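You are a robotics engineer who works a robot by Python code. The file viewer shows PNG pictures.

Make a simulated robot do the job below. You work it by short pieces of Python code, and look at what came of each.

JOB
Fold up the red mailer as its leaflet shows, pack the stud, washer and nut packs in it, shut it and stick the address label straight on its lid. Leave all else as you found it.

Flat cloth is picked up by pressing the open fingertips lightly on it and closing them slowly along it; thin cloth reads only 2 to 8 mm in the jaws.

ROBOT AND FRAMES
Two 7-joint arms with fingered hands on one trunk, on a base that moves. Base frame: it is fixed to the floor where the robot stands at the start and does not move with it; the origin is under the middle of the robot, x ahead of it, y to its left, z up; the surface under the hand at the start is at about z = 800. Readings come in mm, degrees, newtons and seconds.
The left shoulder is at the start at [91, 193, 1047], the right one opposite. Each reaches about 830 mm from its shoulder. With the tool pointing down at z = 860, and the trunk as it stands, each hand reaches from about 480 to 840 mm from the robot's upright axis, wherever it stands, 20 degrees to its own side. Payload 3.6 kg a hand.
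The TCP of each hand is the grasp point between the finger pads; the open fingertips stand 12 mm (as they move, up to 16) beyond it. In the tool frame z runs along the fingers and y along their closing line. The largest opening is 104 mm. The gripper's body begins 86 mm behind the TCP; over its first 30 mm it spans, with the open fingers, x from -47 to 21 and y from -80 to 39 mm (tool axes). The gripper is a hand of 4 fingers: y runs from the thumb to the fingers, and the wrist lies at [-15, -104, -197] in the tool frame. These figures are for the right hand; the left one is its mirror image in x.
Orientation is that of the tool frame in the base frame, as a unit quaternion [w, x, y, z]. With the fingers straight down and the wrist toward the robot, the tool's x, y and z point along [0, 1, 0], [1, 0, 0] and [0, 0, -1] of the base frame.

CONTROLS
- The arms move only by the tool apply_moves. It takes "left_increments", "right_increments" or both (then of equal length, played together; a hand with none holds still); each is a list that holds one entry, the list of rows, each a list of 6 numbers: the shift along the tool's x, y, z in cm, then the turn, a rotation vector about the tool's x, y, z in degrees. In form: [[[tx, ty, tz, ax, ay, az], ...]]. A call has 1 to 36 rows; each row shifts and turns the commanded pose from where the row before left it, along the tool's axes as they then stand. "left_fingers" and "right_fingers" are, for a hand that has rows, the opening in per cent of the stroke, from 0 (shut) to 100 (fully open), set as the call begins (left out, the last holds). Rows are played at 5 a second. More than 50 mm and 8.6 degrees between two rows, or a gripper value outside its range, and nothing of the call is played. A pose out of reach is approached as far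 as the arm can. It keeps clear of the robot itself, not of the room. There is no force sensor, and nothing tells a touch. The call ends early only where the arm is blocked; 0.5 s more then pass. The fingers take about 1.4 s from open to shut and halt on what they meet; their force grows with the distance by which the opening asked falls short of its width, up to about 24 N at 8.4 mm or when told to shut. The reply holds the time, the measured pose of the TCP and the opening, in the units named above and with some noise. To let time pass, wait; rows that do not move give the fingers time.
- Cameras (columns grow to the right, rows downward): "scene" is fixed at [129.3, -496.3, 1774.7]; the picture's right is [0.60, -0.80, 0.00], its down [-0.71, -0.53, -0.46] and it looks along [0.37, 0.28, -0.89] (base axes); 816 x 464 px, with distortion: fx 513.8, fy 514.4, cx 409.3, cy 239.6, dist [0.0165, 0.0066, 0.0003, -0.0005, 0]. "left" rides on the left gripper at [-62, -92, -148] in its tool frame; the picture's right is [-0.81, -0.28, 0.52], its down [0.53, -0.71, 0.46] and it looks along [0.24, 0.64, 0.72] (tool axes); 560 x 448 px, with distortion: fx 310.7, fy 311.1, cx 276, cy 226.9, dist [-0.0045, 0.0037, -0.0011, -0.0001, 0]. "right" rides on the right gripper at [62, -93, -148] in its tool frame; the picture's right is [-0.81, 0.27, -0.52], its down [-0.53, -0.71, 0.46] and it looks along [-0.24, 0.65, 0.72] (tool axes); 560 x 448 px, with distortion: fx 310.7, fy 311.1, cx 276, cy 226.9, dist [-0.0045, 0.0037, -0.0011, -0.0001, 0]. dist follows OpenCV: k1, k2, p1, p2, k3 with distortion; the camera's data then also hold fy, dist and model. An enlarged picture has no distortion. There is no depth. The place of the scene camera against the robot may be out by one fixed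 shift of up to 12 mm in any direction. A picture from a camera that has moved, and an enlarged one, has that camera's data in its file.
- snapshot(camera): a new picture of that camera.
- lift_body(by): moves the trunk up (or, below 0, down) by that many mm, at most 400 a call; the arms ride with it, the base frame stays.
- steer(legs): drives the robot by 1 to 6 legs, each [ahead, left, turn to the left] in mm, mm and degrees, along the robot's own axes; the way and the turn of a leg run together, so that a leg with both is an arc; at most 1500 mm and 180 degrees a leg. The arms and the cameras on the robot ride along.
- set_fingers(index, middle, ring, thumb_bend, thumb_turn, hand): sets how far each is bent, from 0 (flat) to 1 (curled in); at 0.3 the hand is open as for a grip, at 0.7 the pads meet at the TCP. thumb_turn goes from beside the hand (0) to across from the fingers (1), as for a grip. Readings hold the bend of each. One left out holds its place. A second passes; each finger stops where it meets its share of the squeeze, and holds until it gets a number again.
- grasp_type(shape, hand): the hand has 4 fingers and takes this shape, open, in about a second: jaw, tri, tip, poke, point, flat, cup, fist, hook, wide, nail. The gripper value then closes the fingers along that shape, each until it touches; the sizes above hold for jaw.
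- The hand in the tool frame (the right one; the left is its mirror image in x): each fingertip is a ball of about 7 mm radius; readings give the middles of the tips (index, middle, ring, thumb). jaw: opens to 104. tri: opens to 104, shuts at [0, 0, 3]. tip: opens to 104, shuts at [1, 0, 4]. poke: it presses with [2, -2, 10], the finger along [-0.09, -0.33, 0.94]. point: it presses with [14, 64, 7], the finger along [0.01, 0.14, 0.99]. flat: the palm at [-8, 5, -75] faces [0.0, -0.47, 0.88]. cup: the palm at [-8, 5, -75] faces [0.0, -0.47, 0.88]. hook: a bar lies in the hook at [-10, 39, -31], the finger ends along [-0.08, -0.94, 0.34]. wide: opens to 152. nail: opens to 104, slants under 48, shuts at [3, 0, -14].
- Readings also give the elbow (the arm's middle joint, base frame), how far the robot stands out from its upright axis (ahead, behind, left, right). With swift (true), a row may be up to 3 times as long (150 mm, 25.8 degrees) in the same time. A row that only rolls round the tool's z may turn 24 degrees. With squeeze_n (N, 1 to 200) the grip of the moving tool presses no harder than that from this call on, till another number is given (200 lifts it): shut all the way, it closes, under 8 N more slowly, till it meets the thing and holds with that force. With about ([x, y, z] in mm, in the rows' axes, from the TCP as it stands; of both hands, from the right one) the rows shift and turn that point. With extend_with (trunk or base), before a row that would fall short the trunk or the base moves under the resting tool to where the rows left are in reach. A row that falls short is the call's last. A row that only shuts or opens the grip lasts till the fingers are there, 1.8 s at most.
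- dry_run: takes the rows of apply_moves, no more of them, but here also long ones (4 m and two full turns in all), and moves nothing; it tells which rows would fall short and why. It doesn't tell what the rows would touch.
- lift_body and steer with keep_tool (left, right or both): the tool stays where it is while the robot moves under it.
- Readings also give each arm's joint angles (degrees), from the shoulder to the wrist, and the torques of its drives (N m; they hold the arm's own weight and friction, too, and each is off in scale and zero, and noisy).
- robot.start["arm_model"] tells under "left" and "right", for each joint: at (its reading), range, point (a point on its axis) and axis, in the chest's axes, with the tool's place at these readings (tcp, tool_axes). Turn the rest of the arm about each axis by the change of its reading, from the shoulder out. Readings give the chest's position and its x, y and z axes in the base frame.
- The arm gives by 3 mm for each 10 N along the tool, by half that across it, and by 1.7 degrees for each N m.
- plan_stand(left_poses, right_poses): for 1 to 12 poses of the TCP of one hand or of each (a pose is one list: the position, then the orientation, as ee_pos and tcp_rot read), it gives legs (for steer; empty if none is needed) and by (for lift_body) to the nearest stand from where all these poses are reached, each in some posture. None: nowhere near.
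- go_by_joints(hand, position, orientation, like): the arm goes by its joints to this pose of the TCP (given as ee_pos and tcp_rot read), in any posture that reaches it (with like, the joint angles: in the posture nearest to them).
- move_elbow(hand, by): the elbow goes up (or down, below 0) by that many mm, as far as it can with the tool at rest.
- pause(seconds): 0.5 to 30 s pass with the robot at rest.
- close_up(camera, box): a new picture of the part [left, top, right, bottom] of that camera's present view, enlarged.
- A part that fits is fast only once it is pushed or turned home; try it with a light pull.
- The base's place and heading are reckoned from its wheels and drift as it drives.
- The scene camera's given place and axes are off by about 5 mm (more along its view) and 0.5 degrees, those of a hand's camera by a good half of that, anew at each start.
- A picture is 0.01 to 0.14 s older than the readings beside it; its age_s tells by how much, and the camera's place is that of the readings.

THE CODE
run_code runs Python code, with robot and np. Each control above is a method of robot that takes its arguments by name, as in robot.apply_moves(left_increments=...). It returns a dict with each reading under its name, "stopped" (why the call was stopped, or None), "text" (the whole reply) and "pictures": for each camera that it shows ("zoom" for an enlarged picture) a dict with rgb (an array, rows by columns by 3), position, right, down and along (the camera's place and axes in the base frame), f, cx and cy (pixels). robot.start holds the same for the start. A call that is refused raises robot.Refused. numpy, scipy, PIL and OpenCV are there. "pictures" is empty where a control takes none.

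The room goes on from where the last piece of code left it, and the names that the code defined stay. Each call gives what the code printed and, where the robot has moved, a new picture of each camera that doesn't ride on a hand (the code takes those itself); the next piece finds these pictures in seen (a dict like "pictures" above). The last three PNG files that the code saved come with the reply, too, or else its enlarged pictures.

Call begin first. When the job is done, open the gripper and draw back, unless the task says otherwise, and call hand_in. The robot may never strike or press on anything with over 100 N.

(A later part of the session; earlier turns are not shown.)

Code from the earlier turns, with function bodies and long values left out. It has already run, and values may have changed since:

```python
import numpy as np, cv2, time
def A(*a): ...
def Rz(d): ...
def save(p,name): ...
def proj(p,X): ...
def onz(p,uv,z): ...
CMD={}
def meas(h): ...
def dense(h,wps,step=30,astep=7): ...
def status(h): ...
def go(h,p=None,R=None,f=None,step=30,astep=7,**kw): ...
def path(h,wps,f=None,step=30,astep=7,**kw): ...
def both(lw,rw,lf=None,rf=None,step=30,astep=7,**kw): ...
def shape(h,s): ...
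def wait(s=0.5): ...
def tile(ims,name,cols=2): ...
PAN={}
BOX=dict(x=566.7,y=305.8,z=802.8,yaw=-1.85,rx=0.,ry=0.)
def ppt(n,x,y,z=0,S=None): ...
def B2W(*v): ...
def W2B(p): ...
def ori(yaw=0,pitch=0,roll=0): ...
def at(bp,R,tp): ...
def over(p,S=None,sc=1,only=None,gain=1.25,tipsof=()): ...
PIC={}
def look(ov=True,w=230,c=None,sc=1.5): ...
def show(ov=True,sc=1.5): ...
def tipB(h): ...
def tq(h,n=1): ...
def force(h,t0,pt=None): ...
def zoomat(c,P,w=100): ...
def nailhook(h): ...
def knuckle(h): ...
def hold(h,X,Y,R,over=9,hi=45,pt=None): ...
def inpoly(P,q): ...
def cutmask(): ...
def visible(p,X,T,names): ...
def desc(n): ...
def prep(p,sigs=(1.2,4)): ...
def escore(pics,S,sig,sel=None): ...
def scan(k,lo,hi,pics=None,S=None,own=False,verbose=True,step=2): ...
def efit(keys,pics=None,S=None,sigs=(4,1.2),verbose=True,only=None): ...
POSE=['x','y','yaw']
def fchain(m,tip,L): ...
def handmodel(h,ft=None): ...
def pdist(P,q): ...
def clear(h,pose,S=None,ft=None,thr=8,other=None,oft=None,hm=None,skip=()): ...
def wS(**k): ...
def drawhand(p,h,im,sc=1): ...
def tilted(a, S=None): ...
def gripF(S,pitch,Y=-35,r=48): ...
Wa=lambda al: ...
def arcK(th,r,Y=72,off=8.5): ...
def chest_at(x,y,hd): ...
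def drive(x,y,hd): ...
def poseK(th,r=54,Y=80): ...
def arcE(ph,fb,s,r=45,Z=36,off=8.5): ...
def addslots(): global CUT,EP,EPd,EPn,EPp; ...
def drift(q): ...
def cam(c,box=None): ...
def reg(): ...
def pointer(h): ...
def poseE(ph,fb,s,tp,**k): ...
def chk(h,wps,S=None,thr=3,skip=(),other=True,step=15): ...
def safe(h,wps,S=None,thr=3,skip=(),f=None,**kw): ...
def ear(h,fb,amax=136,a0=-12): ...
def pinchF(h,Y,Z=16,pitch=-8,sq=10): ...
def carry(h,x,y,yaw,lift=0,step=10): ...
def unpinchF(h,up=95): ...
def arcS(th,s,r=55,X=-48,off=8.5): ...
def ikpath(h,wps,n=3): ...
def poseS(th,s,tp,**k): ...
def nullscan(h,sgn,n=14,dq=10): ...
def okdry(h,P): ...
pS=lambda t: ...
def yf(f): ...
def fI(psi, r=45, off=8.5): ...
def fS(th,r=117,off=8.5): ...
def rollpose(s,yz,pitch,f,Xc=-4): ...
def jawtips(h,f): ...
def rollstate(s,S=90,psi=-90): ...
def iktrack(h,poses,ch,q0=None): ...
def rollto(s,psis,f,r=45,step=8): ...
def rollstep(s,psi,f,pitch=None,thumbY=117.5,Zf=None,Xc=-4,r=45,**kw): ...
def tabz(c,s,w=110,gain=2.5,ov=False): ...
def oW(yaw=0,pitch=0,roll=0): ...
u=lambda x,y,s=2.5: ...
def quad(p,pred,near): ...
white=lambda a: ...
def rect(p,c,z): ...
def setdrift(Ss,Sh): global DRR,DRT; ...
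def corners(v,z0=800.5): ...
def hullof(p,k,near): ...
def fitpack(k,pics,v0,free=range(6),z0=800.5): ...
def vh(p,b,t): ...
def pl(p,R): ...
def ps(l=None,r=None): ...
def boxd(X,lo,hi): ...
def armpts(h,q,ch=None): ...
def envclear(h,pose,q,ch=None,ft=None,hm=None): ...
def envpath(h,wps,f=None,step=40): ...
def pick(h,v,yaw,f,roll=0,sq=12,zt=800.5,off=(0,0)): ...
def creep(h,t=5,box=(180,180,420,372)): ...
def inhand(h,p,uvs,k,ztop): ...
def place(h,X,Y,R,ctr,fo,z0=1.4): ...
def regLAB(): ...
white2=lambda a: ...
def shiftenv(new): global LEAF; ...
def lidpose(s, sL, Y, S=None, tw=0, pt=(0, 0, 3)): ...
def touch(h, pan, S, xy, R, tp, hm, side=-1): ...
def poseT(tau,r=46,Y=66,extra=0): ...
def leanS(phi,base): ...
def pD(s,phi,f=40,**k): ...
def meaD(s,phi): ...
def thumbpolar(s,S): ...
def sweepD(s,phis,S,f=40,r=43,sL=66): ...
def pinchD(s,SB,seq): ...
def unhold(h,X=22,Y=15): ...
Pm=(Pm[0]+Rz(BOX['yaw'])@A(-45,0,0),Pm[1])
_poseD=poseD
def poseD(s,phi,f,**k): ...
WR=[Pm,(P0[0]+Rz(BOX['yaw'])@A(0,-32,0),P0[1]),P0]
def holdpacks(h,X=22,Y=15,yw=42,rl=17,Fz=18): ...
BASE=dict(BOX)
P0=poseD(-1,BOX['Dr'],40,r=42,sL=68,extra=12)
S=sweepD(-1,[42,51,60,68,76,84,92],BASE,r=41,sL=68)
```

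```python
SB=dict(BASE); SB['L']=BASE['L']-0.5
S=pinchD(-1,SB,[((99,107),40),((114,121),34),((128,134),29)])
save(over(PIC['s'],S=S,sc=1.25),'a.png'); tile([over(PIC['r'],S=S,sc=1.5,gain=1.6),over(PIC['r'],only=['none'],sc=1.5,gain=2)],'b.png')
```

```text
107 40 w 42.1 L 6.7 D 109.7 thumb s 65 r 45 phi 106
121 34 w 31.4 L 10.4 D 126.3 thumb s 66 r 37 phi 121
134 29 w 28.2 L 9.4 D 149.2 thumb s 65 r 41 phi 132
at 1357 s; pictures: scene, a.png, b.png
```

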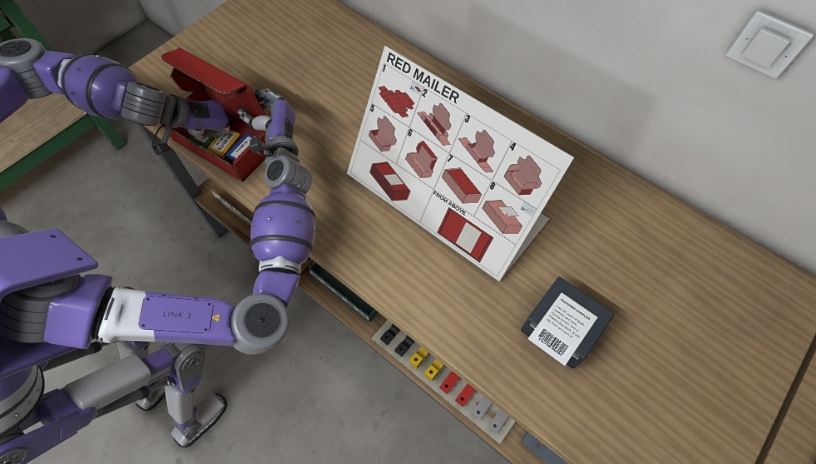

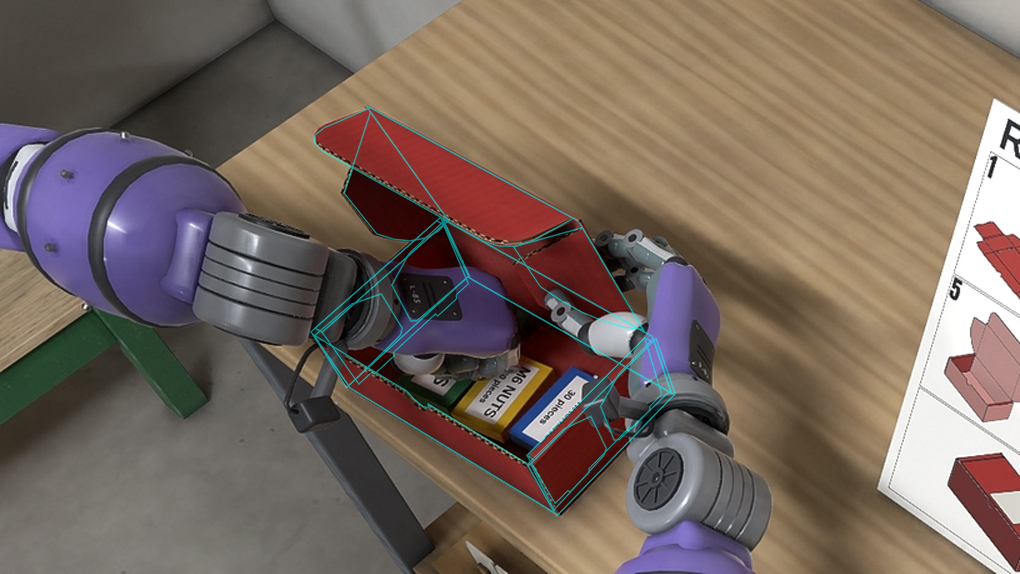

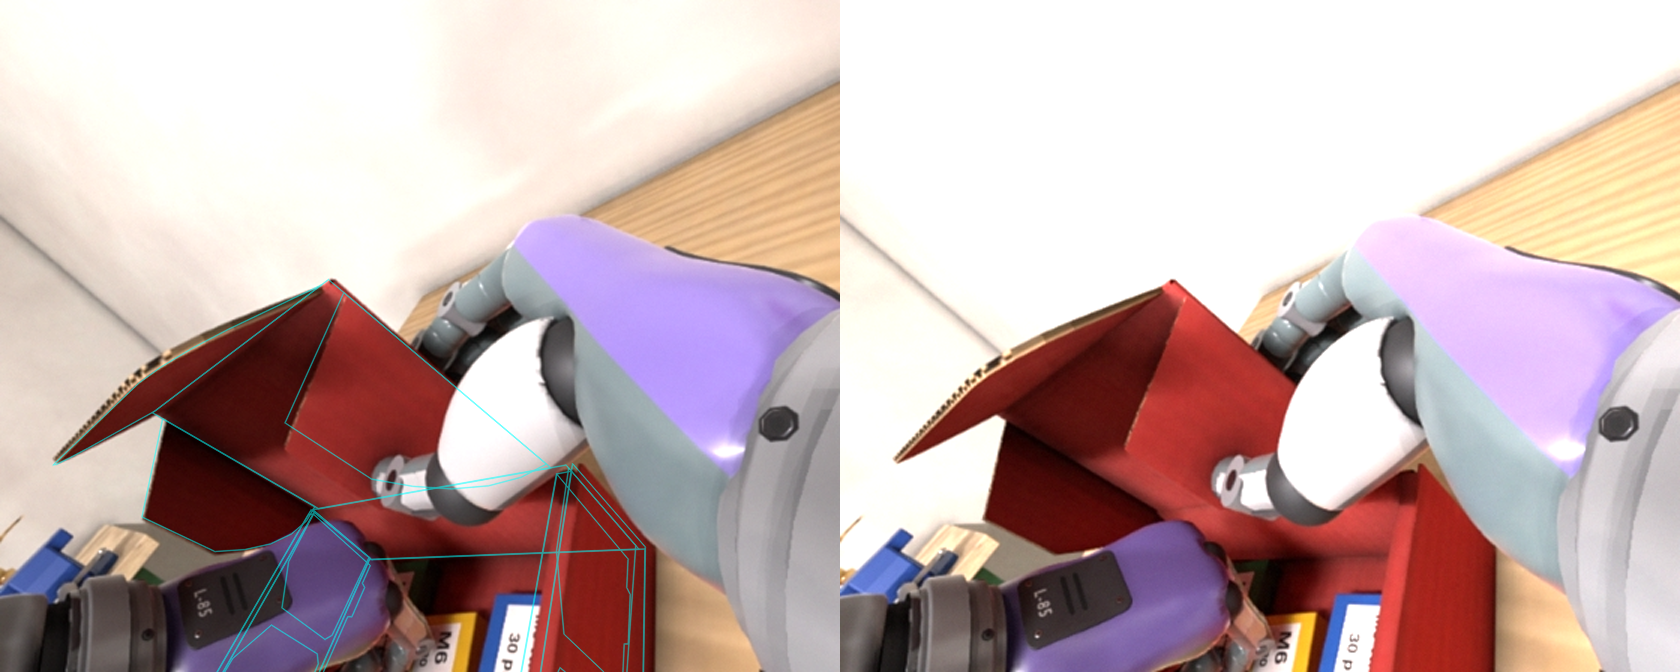

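```python
for a in(130,135,140,145): print(a,(proj(PIC['r'],ppt('Dr',235.4,-152.5,-1.4,dict(S,Dr=a)))*1.5).round())
S=pinchD(-1,SB,[((138,139),25.5)]); im=over(PIC['r'],S=dict(S,Dr=140),sc=1.5,gain=1.8)
path('right',[poseD(-1,p,38,r=41,sL=66,S=SB) for p in(130,115,100)]+[poseD(-1,90,38,r=41,sL=66,S=SB,extra=15)],f=38,step=8)
path('right',[(CMD['right'][0]+Rz(BOX['yaw'])@A(-15,-70,20),None)],step=20)
look(w=330,c=B2W(40,-60,120)); S=dict(BASE,Dr=95); S=scan('L',-5,15,S=S); S=scan('Dr',75,115,S=S); S=efit(POSE+['K','L','Dr','Dl','T'],S=S); BOX.update(S); show(); save(im,'c.png')
```

```text
130 [284. 450.]
135 [283. 444.]
140 [283. 438.]
145 [283. 431.]
139 25.5 w 26.5 L 8.9 D 122.8 thumb s 66 r 41 phi 137
right: p=[515.3 221.  931.2] err=[-2.52 -0.03 -0.68] aerr=0.3 w=39.2 q=[ 79.  52. -44.  94. 129. -30.  13.] t=1360.8
right: p=[509.  150.7 950.8] err=[-2.84  1.   -1.08] aerr=0.3 w=39.2 q=[ 77.  58. -36.  90. 137. -40.   8.] t=1362.0
scan L 6.5 score 76 median 22
scan Dr 101.5 score 12 median 7
efit {'x': 456.6, 'y': 337.5, 'yaw': 7.3, 'K': 88.9, 'L': 6.8, 'Dr': 101.8, 'Dl': 101.1, 'T': 65.0} score 117
at 1362 s; pictures: scene, a.png, b.png, c.png
```

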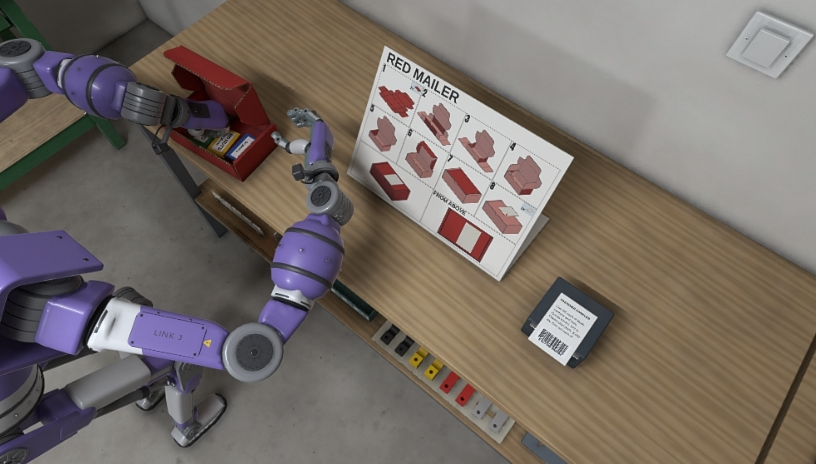

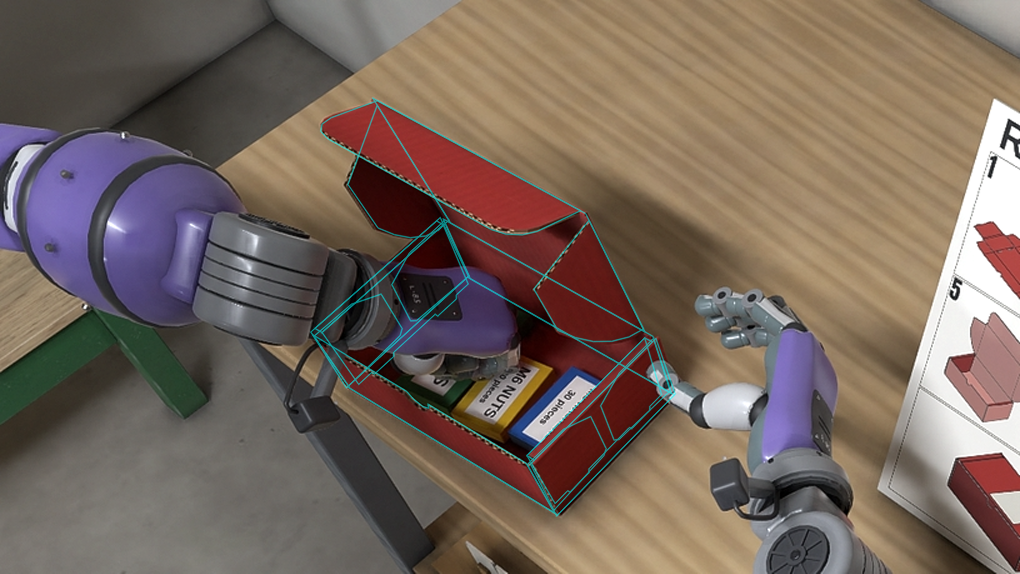

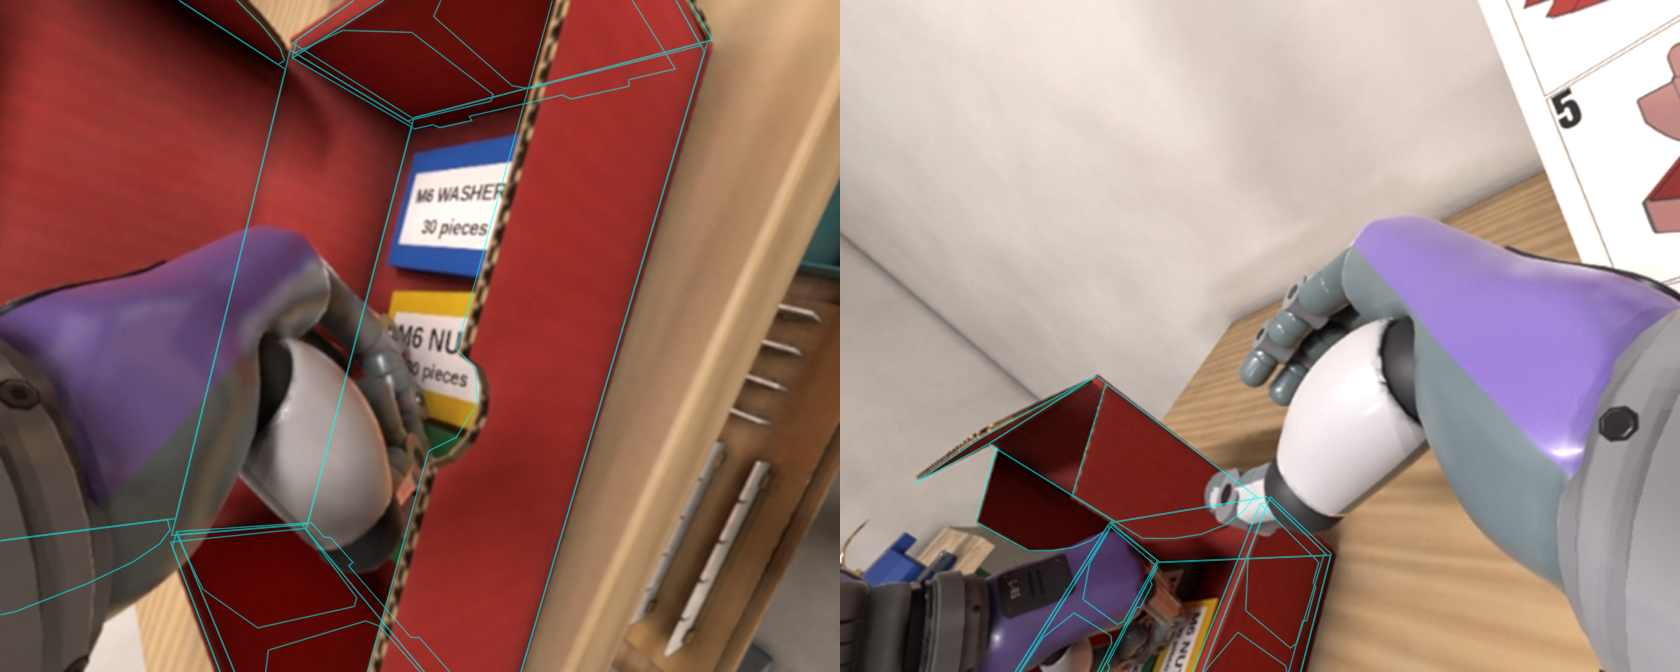

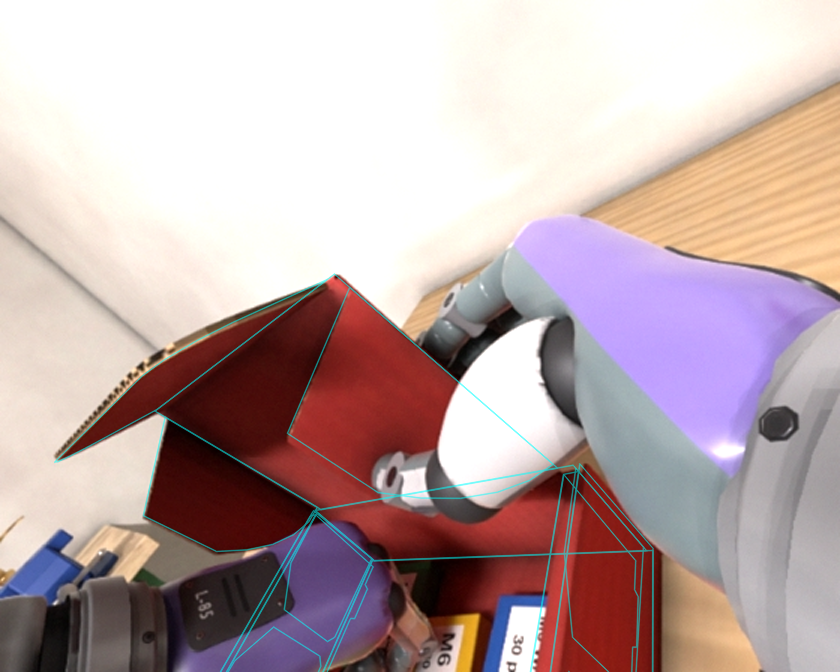

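```python
h='left'; R=CMD[h][1]; KQ=A(-3,35,-28)
go(h,CMD[h][0]+A(0,0,28),step=8,quiet=True)
safe(h,[at([12,-2,72],R,KQ),at([-15,-2,115],R,KQ),at([-50,30,175],R,KQ),(B2W(-70,170,200),ori(-55,0))],thr=1,skip=('B','table'),step=20)
safe('right',[(B2W(-10,-215,175),None),(B2W(-65,-180,200),ori(55,0))],thr=8)
shape('left','jaw'); wait(1.5); both([(None,None)],[(None,None)],lf=0,rf=0); wait(1.5)
look(w=330,c=B2W(20,0,100)); BOX.update(efit(POSE+['F','K','L','T','Dl','Dr'])); show()
for k,X,Y,yw,dm in(('g',9,49,6,(102.5,50,11)),('b',1.6,-57,1.5,(75,48,10.4))):
    for c in('left','right'):
        g0=B2W(X,Y,0); z=zoomat(c,g0,160); vv=fitpack(k,[z],A(g0[0],g0[1],BOX['yaw']+yw,*dm),free=range(3),z0=804); print(c,np.array([W2B(x) for x in corners(vv)[1::2]])[:,:2].round(1).tolist())
print('table edge',[onz(PIC['l'],u(*x,1.5),800.5).round() for x in ((600,600),(650,200))])
```

```text
left: p=[ 364.3  497.8 1005.2] err=[-1.2   0.57  2.6 ] aerr=0.8 w=8.2 q=[118.  62. -50. 117.  98. -84.   6.] t=1366.5
right: p=[ 413.2  151.2 1001.3] err=[-1.8   0.49 -1.3 ] aerr=0.3 w=39.2 q=[116.  54. -47. 106. 100. -89.  -7.] t=1369.9
left: p=[ 364.5  497.6 1005. ] err=[-1.    0.37  2.4 ] aerr=0.3 w=0.0 q=[120.  62. -52. 116. 100. -84.   6.] t=1378.7
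right: p=[ 412.2  150.2 1002.8] err=[-2.8  -0.51  0.2 ] aerr=0.3 w=0.0 q=[115.  54. -47. 106. 100. -88.  -7.] t=1378.7
efit {'x': 457.5, 'y': 340.5, 'yaw': 7.2, 'F': 85.0, 'K': 89.6, 'L': 6.6, 'T': 63.3, 'Dl': 100.1, 'Dr': 100.7} score 155
g [455.8 386.6  10.  102.5  50.   11. ] med 0.90
left [[-45.9, 18.5], [-48.3, 68.5], [56.5, 23.6], [54.0, 73.6]]
g [457.7 390.3  13.8 102.5  50.   11. ] med 1.18
right [[-41.6, 18.7], [-47.4, 68.4], [60.2, 30.5], [54.5, 80.2]]
b [464.8 281.4   7.3  75.   48.   10.4] med 1.39
left [[-37.7, -83.5], [-37.7, -35.5], [37.3, -83.4], [37.3, -35.4]]
b [469.2 285.9  11.8  75.   48.   10.4] med 2.33
right [[-30.7, -82.5], [-34.5, -34.7], [44.1, -76.5], [40.2, -28.7]]
table edge [array([333., 535., 800.]), array([362., 205., 800.])]
at 1381 s; pictures: scene, a.png, b.png
```

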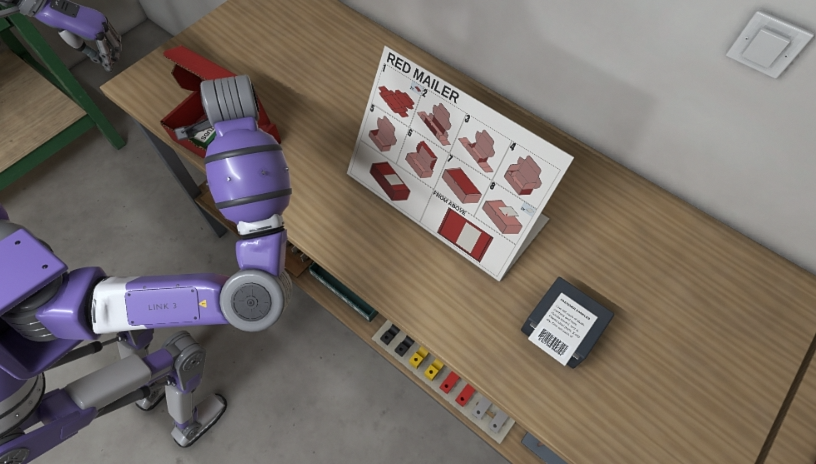

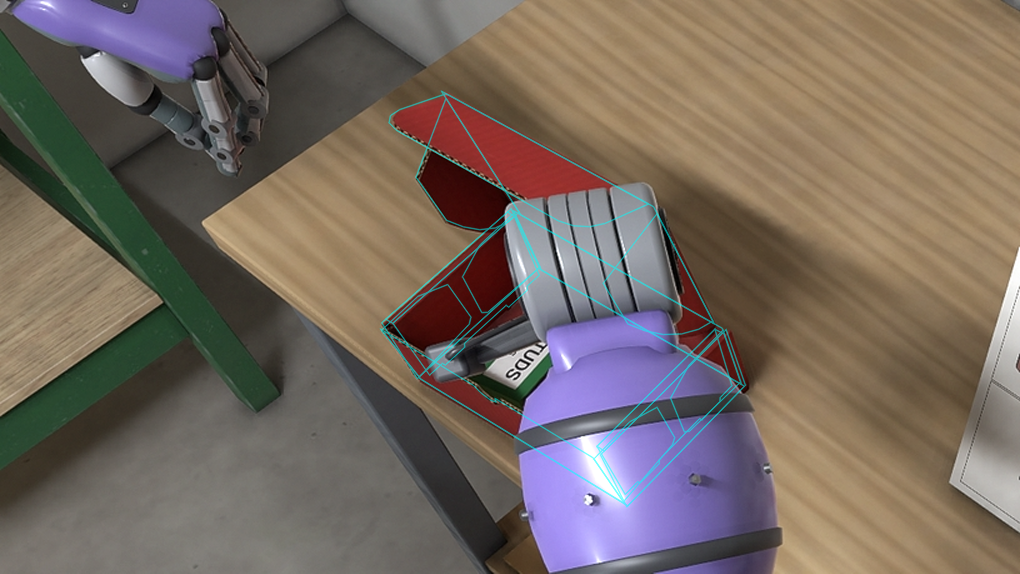

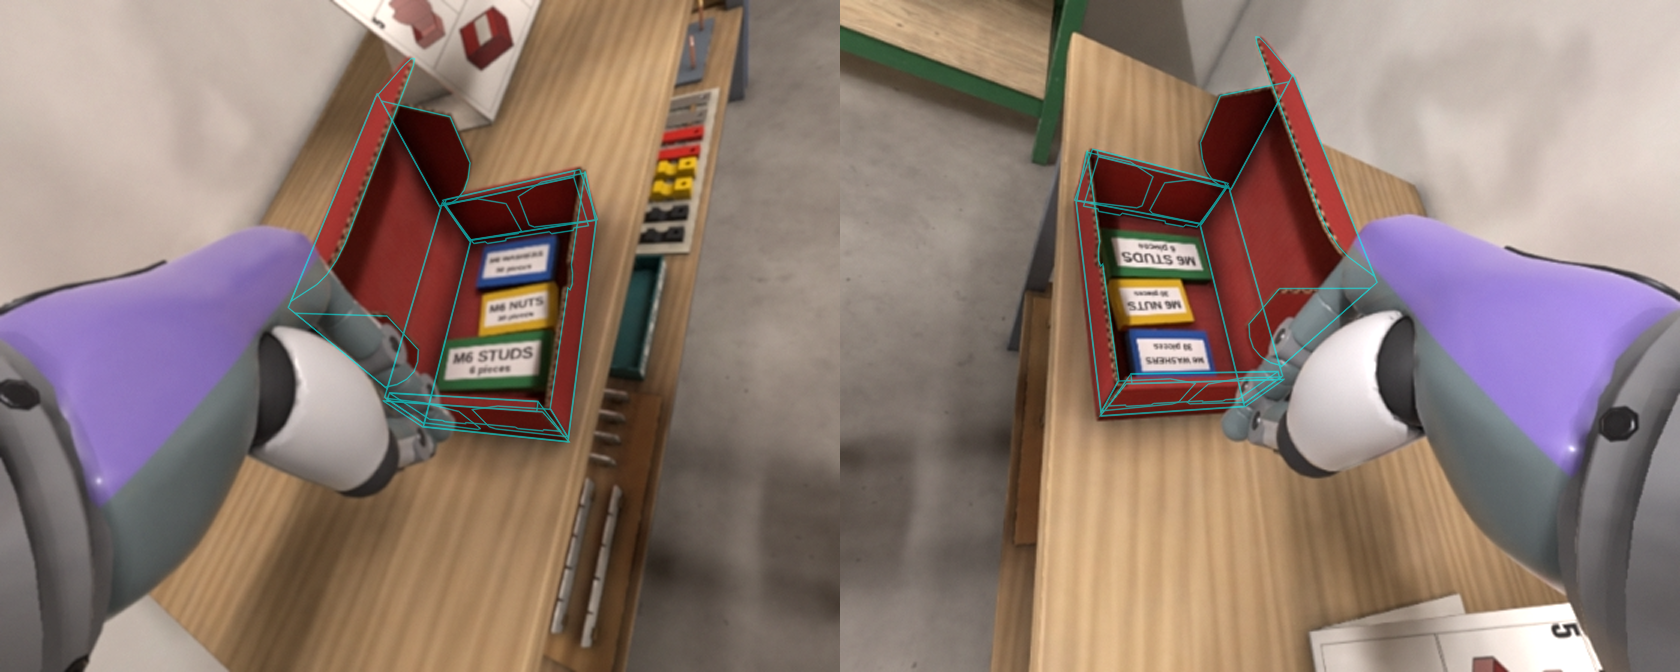

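```python
import inspect
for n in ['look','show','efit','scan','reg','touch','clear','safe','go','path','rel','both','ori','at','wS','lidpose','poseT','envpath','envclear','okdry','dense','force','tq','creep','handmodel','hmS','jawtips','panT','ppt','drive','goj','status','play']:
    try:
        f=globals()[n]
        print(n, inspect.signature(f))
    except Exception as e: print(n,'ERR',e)
print(BOX); print(BASE)
print(PAN)
status()
```

```text
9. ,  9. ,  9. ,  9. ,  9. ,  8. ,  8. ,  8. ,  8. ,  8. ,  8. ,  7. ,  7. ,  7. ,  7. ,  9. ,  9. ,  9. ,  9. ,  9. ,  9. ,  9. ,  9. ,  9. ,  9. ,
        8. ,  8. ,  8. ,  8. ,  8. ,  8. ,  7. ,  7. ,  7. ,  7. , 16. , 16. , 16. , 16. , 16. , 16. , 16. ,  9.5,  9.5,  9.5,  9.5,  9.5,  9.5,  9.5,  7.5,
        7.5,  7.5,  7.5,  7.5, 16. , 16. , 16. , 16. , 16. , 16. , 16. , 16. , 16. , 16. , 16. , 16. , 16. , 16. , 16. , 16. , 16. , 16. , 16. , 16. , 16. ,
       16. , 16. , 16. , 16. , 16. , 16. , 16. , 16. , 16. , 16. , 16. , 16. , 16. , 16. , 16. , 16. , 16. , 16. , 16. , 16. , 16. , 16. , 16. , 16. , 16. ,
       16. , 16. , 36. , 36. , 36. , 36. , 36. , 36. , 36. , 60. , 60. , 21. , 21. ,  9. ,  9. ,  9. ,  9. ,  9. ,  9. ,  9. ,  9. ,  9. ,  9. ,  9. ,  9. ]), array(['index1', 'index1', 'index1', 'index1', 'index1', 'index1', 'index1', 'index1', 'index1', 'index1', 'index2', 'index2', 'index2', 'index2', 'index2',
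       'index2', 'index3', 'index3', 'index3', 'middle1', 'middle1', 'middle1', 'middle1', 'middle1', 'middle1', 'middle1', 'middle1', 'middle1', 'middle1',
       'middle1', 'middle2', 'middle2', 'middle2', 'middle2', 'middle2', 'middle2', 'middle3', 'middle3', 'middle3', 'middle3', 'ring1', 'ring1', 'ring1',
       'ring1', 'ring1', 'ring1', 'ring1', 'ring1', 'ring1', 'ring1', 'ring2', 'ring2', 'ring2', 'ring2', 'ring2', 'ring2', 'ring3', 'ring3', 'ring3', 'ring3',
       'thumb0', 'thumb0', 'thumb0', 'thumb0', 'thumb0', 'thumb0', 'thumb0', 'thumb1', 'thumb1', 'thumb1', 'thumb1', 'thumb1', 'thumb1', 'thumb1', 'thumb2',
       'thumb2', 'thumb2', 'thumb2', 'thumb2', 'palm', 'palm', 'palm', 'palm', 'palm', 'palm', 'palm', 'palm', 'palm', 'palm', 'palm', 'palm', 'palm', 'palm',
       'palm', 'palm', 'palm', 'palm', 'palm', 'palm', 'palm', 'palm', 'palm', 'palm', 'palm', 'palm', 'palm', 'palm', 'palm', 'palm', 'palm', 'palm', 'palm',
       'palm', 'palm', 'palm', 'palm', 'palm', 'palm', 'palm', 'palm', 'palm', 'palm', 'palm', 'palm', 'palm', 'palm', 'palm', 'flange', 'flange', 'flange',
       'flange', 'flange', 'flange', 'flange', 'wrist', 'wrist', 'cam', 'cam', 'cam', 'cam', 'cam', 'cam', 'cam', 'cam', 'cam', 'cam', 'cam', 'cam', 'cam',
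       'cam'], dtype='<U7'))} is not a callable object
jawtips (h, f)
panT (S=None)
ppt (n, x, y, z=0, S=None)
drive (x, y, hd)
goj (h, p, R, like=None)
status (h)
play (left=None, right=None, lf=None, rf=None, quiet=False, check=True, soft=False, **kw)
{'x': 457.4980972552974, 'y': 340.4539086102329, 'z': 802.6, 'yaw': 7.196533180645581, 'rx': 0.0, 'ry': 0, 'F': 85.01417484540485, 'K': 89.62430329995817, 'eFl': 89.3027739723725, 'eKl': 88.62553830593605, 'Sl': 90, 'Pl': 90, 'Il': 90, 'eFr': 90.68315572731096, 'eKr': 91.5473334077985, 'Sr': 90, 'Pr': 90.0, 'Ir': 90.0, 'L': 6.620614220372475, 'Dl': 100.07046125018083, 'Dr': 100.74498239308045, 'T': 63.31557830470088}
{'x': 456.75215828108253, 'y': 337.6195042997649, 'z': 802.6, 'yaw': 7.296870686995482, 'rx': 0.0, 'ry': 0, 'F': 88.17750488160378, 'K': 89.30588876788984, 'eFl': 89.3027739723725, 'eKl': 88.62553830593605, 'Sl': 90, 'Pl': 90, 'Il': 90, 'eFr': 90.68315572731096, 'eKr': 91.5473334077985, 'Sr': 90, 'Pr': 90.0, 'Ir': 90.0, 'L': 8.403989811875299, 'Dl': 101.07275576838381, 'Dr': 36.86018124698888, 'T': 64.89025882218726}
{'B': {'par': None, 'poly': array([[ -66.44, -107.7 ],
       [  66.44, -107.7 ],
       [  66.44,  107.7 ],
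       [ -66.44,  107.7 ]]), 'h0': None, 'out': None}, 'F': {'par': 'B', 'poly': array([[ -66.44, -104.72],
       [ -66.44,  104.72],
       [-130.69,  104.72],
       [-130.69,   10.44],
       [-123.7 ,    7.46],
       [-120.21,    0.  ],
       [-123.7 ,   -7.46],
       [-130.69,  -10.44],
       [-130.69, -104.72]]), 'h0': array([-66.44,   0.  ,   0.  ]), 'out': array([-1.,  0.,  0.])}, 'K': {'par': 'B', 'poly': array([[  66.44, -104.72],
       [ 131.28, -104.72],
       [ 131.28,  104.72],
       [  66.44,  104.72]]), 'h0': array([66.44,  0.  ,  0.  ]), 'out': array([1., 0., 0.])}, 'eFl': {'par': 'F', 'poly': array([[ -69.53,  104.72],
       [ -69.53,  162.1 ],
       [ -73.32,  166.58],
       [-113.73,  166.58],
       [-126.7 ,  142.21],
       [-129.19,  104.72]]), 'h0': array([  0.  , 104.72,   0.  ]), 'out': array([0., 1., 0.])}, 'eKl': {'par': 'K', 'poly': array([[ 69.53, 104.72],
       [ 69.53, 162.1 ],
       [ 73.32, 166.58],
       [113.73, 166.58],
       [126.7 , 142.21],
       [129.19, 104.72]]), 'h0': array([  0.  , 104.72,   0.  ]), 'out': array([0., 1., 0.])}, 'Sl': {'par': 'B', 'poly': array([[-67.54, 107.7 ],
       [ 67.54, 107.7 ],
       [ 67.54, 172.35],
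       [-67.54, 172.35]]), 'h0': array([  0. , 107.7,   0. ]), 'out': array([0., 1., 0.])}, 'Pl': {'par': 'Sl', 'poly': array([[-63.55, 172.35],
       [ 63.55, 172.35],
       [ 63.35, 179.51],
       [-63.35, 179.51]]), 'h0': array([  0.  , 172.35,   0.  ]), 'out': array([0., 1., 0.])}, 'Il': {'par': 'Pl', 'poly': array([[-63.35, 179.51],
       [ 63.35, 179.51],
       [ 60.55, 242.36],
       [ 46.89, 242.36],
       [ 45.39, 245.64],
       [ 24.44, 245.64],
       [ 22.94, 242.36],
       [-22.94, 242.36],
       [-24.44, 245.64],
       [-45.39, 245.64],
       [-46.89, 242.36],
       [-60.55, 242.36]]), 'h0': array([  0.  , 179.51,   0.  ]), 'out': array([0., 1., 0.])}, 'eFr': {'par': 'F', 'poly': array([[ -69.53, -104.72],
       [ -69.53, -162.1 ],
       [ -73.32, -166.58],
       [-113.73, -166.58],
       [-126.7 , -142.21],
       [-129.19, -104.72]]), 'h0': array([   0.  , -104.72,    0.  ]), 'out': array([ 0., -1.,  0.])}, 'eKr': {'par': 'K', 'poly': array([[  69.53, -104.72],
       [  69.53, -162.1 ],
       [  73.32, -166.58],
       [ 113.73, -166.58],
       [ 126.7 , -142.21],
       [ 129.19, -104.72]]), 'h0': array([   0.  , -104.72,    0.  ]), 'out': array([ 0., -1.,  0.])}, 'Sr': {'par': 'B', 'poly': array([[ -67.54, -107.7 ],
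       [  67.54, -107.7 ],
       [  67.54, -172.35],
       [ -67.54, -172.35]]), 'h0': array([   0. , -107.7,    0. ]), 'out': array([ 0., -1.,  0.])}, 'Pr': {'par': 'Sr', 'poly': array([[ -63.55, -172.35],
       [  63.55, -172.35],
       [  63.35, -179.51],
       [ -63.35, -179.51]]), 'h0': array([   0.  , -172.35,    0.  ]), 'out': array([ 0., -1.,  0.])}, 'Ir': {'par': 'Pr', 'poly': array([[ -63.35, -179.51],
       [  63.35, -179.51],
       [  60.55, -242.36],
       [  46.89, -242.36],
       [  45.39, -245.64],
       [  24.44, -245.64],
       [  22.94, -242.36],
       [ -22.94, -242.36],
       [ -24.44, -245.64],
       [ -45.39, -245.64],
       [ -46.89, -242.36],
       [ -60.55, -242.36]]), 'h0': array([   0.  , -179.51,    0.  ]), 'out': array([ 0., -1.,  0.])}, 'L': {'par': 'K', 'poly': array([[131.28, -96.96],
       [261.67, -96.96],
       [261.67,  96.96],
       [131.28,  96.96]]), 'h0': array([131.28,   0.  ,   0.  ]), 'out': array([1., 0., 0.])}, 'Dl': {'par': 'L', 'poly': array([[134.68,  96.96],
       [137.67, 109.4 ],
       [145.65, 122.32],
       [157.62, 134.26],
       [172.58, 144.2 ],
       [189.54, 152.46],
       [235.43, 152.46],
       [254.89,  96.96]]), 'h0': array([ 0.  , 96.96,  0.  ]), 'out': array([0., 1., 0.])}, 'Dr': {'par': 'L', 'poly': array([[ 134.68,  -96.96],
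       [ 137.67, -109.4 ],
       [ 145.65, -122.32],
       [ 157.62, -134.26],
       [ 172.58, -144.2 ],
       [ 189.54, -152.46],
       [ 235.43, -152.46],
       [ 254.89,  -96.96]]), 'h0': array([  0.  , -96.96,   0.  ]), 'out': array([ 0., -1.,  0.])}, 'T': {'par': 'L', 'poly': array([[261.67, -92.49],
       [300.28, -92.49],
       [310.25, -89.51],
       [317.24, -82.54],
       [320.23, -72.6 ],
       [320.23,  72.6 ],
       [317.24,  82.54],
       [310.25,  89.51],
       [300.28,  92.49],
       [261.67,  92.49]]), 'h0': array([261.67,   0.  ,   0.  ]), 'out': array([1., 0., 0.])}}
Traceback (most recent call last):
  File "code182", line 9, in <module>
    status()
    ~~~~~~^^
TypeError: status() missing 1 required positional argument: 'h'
at 1381 s; pictures: none, as the robot has not moved
```

```python
look()
print(meas('left'),meas('right'))
print(tipB('left'))
```

```text
(array([ 364.5,  497.6, 1005. ]), array([[ 0.74,  0.67,  0.  ],
       [ 0.67, -0.74, -0.  ],
       [ 0.  ,  0.  , -1.  ]])) (array([ 412.2,  150.1, 1002.8]), array([[-0.88,  0.47, -0.  ],
       [ 0.47,  0.88,  0.  ],
       [ 0.  ,  0.  , -1.  ]]))
[[-77.25 160.47 198.51]
 [-62.29 173.79 199.21]
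 [-49.44 180.03 202.22]
 [-71.64 168.83 201.7 ]]
at 1381 s; pictures: a.png, b.png
```

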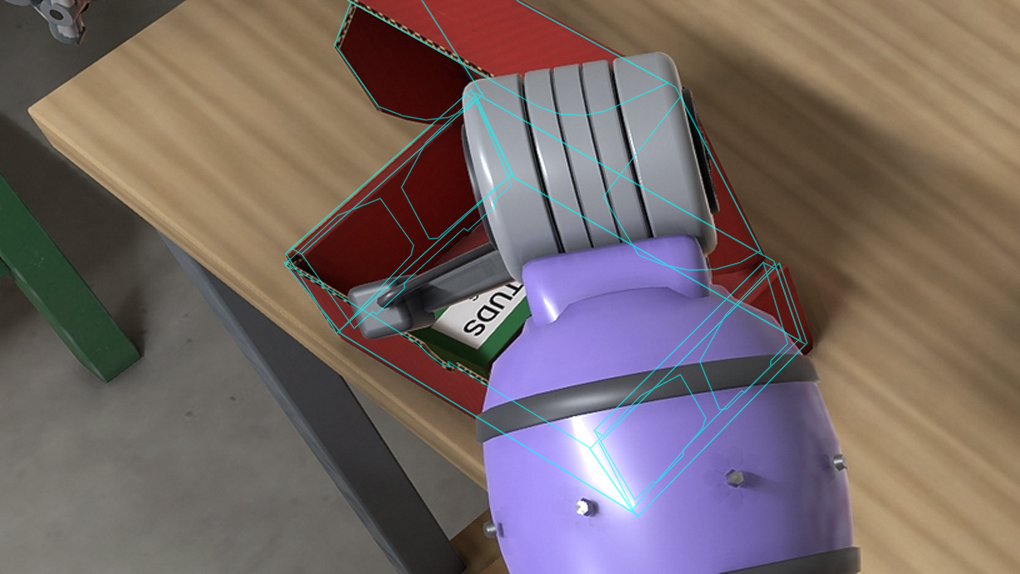

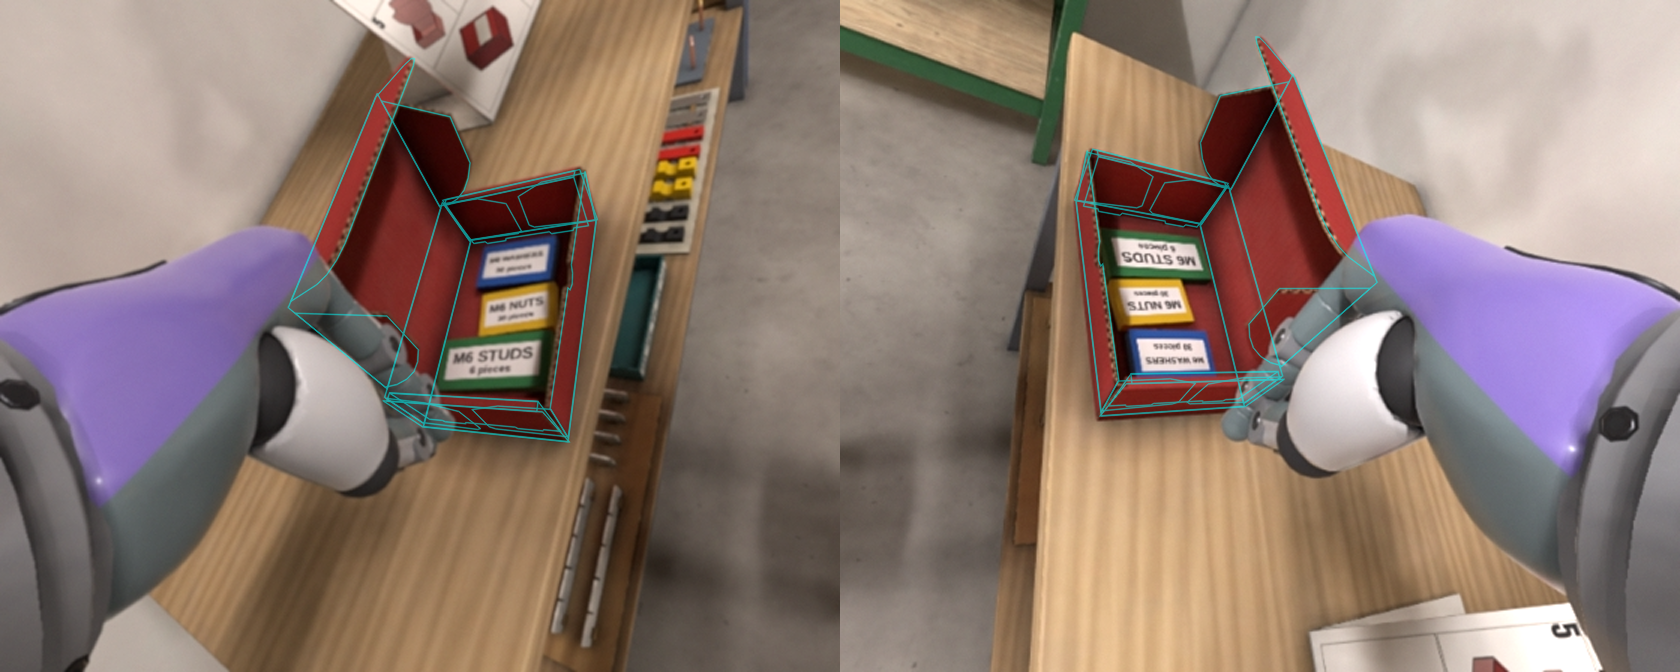

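```python
from PIL import Image, ImageDraw
import cv2
def orthoB(p,X0,X1,Y0,Y1,Z,s=4,grid=10):
    Xs=np.arange(X1,X0,-1/s); Ys=np.arange(Y1,Y0,-1/s)
    XX,YY=np.meshgrid(Xs,Ys,indexing='ij')
    P=np.stack([XX.ravel(),YY.ravel(),np.full(XX.size,Z)],1)
    c,sn=np.cos(np.radians(BOX['yaw'])),np.sin(np.radians(BOX['yaw']))
    W=np.stack([BOX['x']+c*P[:,0]-sn*P[:,1],BOX['y']+sn*P[:,0]+c*P[:,1],BOX['z']+P[:,2]],1)
    uv=np.asarray(proj(p,W)).reshape(XX.shape+(-1,))[...,:2].astype(np.float32)
    im=cv2.remap(np.ascontiguousarray(p['rgb']).astype(np.uint8),uv[...,0],uv[...,1],cv2.INTER_CUBIC)
    im=Image.fromarray(np.clip(im.astype(float)*1.3,0,255).astype(np.uint8)); d=ImageDraw.Draw(im)
    for x in range(int(np.ceil(X0/grid))*grid,int(X1)+1,grid):
        r=(X1-x)*s; d.line([(0,r),(8,r)],fill=(0,255,255)); 
        if x%20==0: d.text((10,r-5),str(x),fill=(0,255,255))
    for y in range(int(np.ceil(Y0/grid))*grid,int(Y1)+1,grid):
        cc=(Y1-y)*s; d.line([(cc,0),(cc,8)],fill=(0,255,255))
        if y%20==0: d.text((cc-8,10),str(y),fill=(0,255,255))
    def seg(a,b,col): d.line([((Y1-a[1])*s,(X1-a[0])*s),((Y1-b[1])*s,(X1-b[0])*s)],fill=col)
    return im,seg
print(type(PIC), list(PIC.keys()) if isinstance(PIC,dict) else len(PIC))
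ims=[]
for c in ['left','right']:
    p=zoomat(c,B2W(A(0,0,20)),150)
    im,seg=orthoB(p,-80,80,-115,115,12,s=3.5)
    seg((8,84.6),(-38,84.6),(0,255,0)); seg((8,-84.6),(-38,-84.6),(0,255,0)); seg((-62,-90),(-62,90),(0,255,0))
    ims.append(im)
W=Image.new('RGB',(ims[0].width*2,ims[0].height)); W.paste(ims[0],(0,0)); W.paste(ims[1],(ims[0].width,0)); W.save('o.png')
```

```text
<class 'dict'> ['s', 'l', 'r']
at 1381 s; pictures: o.png
```

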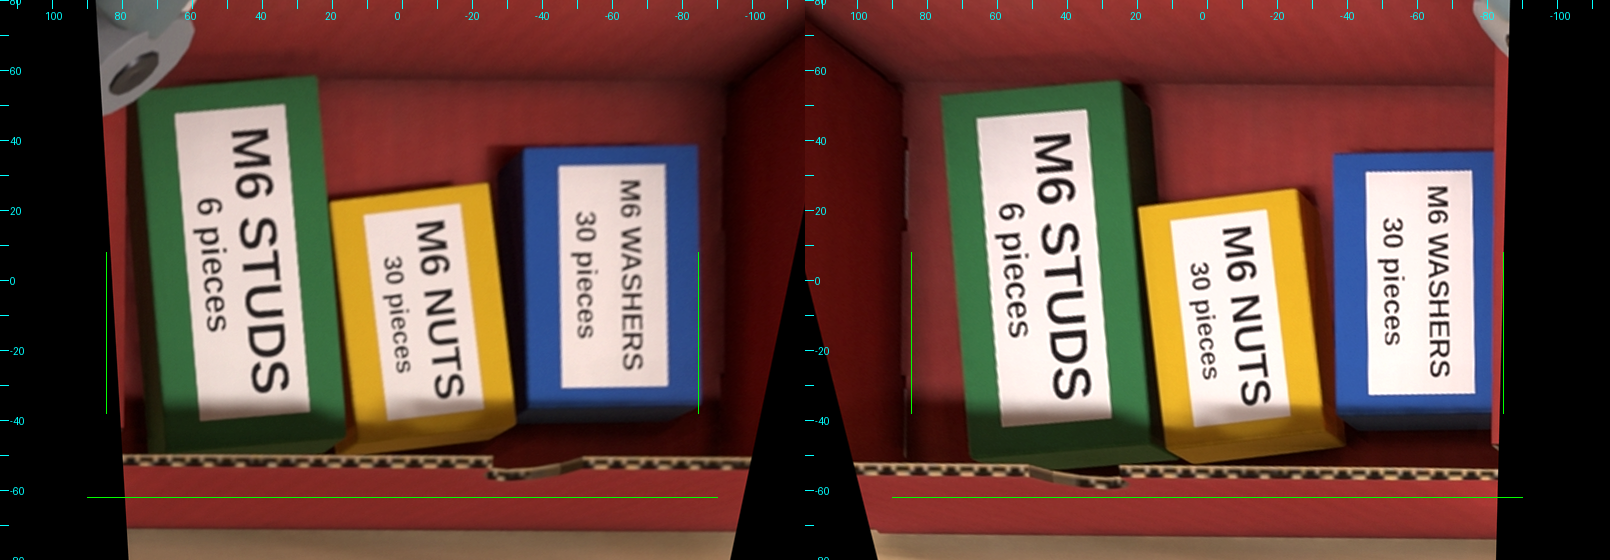

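```python
S=wS()
for yaw,pitch,roll in [(0,-20,0),(0,-28,0),(15,-20,0),(30,-20,0),(30,-25,-5),(55,-10,-15),(80,0,-20)]:
    R=ori(yaw,pitch,roll)
    tp=jawtips('right',0)
    tw=np.array(tp)@R.T
    low=tw[:,2].min()
    p=B2W(A(-12,-56,12+7-low))
    print((yaw,pitch,roll),'tipsB',np.round([W2B(p+t) for t in tw],0).tolist())
    print('   ',clear('right',(p,R),S,thr=6,ft=jawtips('right',0)))
    print('   ',clear('right',(p+A(-25,0,70),R),S,thr=6,ft=jawtips('right',0)))
```

```text
(0, -20, 0) tipsB [[-4.0, -50.0, 24.0], [-4.0, -67.0, 23.0], [-4.0, -84.0, 27.0], [-19.0, -56.0, 19.0]]
    {'F:thumb0': -1.4, 'Pr:ring1': 4.2, 'Pr:ring2': 5.2, 'Ir:ring1': 4.2, 'Ir:ring2': 5.2, 'Dr:palm': 3.8}
    {}
(0, -28, 0) tipsB [[-4.0, -50.0, 26.0], [-4.0, -67.0, 25.0], [-4.0, -84.0, 29.0], [-18.0, -56.0, 19.0]]
    {'F:thumb0': -9.1, 'F:thumb1': 1.1, 'Pr:ring1': 4.8, 'Pr:ring2': 5.4, 'Ir:ring1': 4.8, 'Ir:ring2': 5.4}
    {}
(15, -20, 0) tipsB [[-6.0, -48.0, 24.0], [-1.0, -64.0, 23.0], [3.0, -81.0, 27.0], [-19.0, -58.0, 19.0]]
    {'F:thumb0': -0.9, 'Dr:palm': -3.8, 'Dr:ring1': 1.9}
    {'Dr:ring1': 4.7, 'Dr:ring2': 5.7}
(30, -20, 0) tipsB [[-8.0, -47.0, 24.0], [1.0, -61.0, 23.0], [9.0, -76.0, 27.0], [-18.0, -60.0, 19.0]]
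    {'F:thumb0': 2.4, 'Dr:palm': -9.8, 'Dr:ring1': -3.0}
    {}
(30, -25, -5) tipsB [[-7.0, -47.0, 24.0], [1.0, -62.0, 25.0], [8.0, -77.0, 31.0], [-18.0, -60.0, 19.0]]
    {'F:thumb0': -4.3, 'F:thumb1': 5.1, 'Dr:palm': 0.3, 'Dr:ring1': 4.2}
    {}
(55, -10, -15) tipsB [[-11.0, -46.0, 19.0], [2.0, -56.0, 23.0], [14.0, -66.0, 31.0], [-16.0, -63.0, 19.0]]
    {}
    {}
(80, 0, -20) tipsB [[-15.0, -48.0, 19.0], [1.0, -51.0, 24.0], [15.0, -52.0, 34.0], [-13.0, -65.0, 22.0]]
    {}
    {}
at 1381 s; pictures: none, as the robot has not moved
```

```python
R=ori(55,-10,-15); tw=np.array(jawtips('right',0))@R.T; low=tw[:,2].min()
def bp(X,Y,Z): return (B2W(A(X,Y,Z+7-low)),R)
for X in (-12,-6,-2): print(X,clear('right',bp(X,-58,9),S,thr=8,ft=jawtips('right',0)))
wps=[bp(-45,-110,150),bp(-30,-60,110),bp(-12,-58,60),bp(-6,-58,22)]
print(chk('right',wps,S,3), okdry('right',dense('right',wps)))
print(envpath('right',wps,0))
```

```text
-12 {'B:thumb2': 7.1, 'B:index3': 7.9, 'F:thumb0': 7.1, 'Pr:thumb0': 7.1, 'Ir:thumb0': 7.1}
-6 {'B:thumb2': 7.1, 'B:index3': 7.9, 'Pr:thumb0': 7.1, 'Ir:thumb0': 7.1, 'Dr:palm': 7.4}
-2 {'B:thumb2': 7.1, 'B:index3': 7.9, 'Pr:thumb0': 7.1, 'Ir:thumb0': 7.1, 'Dr:palm': 4.7}
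chk right 18 {'Dr:ring3': (2.5, 8), 'Dr:ring2': (1.5, 8), 'T:ring1': (2.1, 9), 'T:palm': (-2.4, 10)}
{'Dr:ring3': (2.5, 8), 'Dr:ring2': (1.5, 8), 'T:ring1': (2.1, 9), 'T:palm': (-2.4, 10)} every row is in reach
right 8 {'leaf': (224, 'ring3', 0), 'disp': (412, 'arm7', 2), 'wall': (482, 'ring1', 7), 'other': (160, '', 4)}
160
at 1381 s; pictures: scene
```

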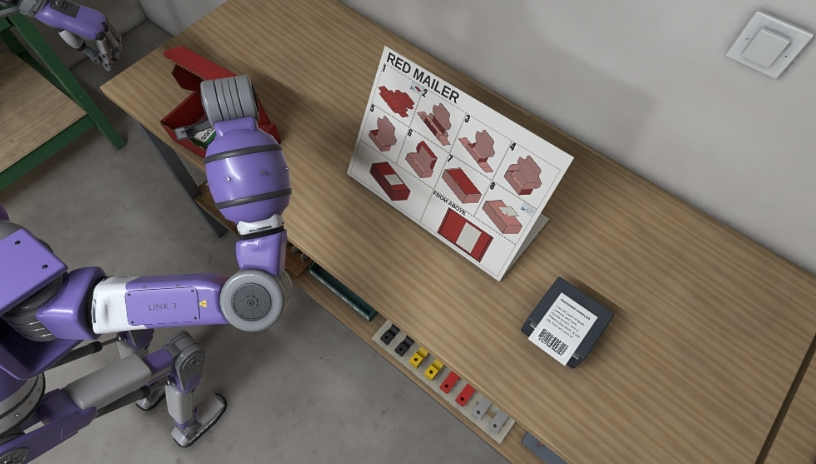

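```python
wps=[bp(-75,-110,150),bp(-50,-60,105),bp(-16,-58,62),bp(-8,-58,22)]
safe('right',wps,S,3)
look(w=150)
print(tipB('right'))
```

```text
right: p=[454.  282.2 834.6] err=[-2.83  0.29 -0.85] aerr=0.4 w=0.0 q=[ 95.  43. -61. 117.  54. -60.   6.] t=1383.3
[[-15.68 -54.25  28.41]
 [  1.68 -60.41  32.63]
 [ 12.02 -69.19  38.52]
 [ -7.03 -55.38  34.84]]
at 1383 s; pictures: scene, a.png, b.png
```

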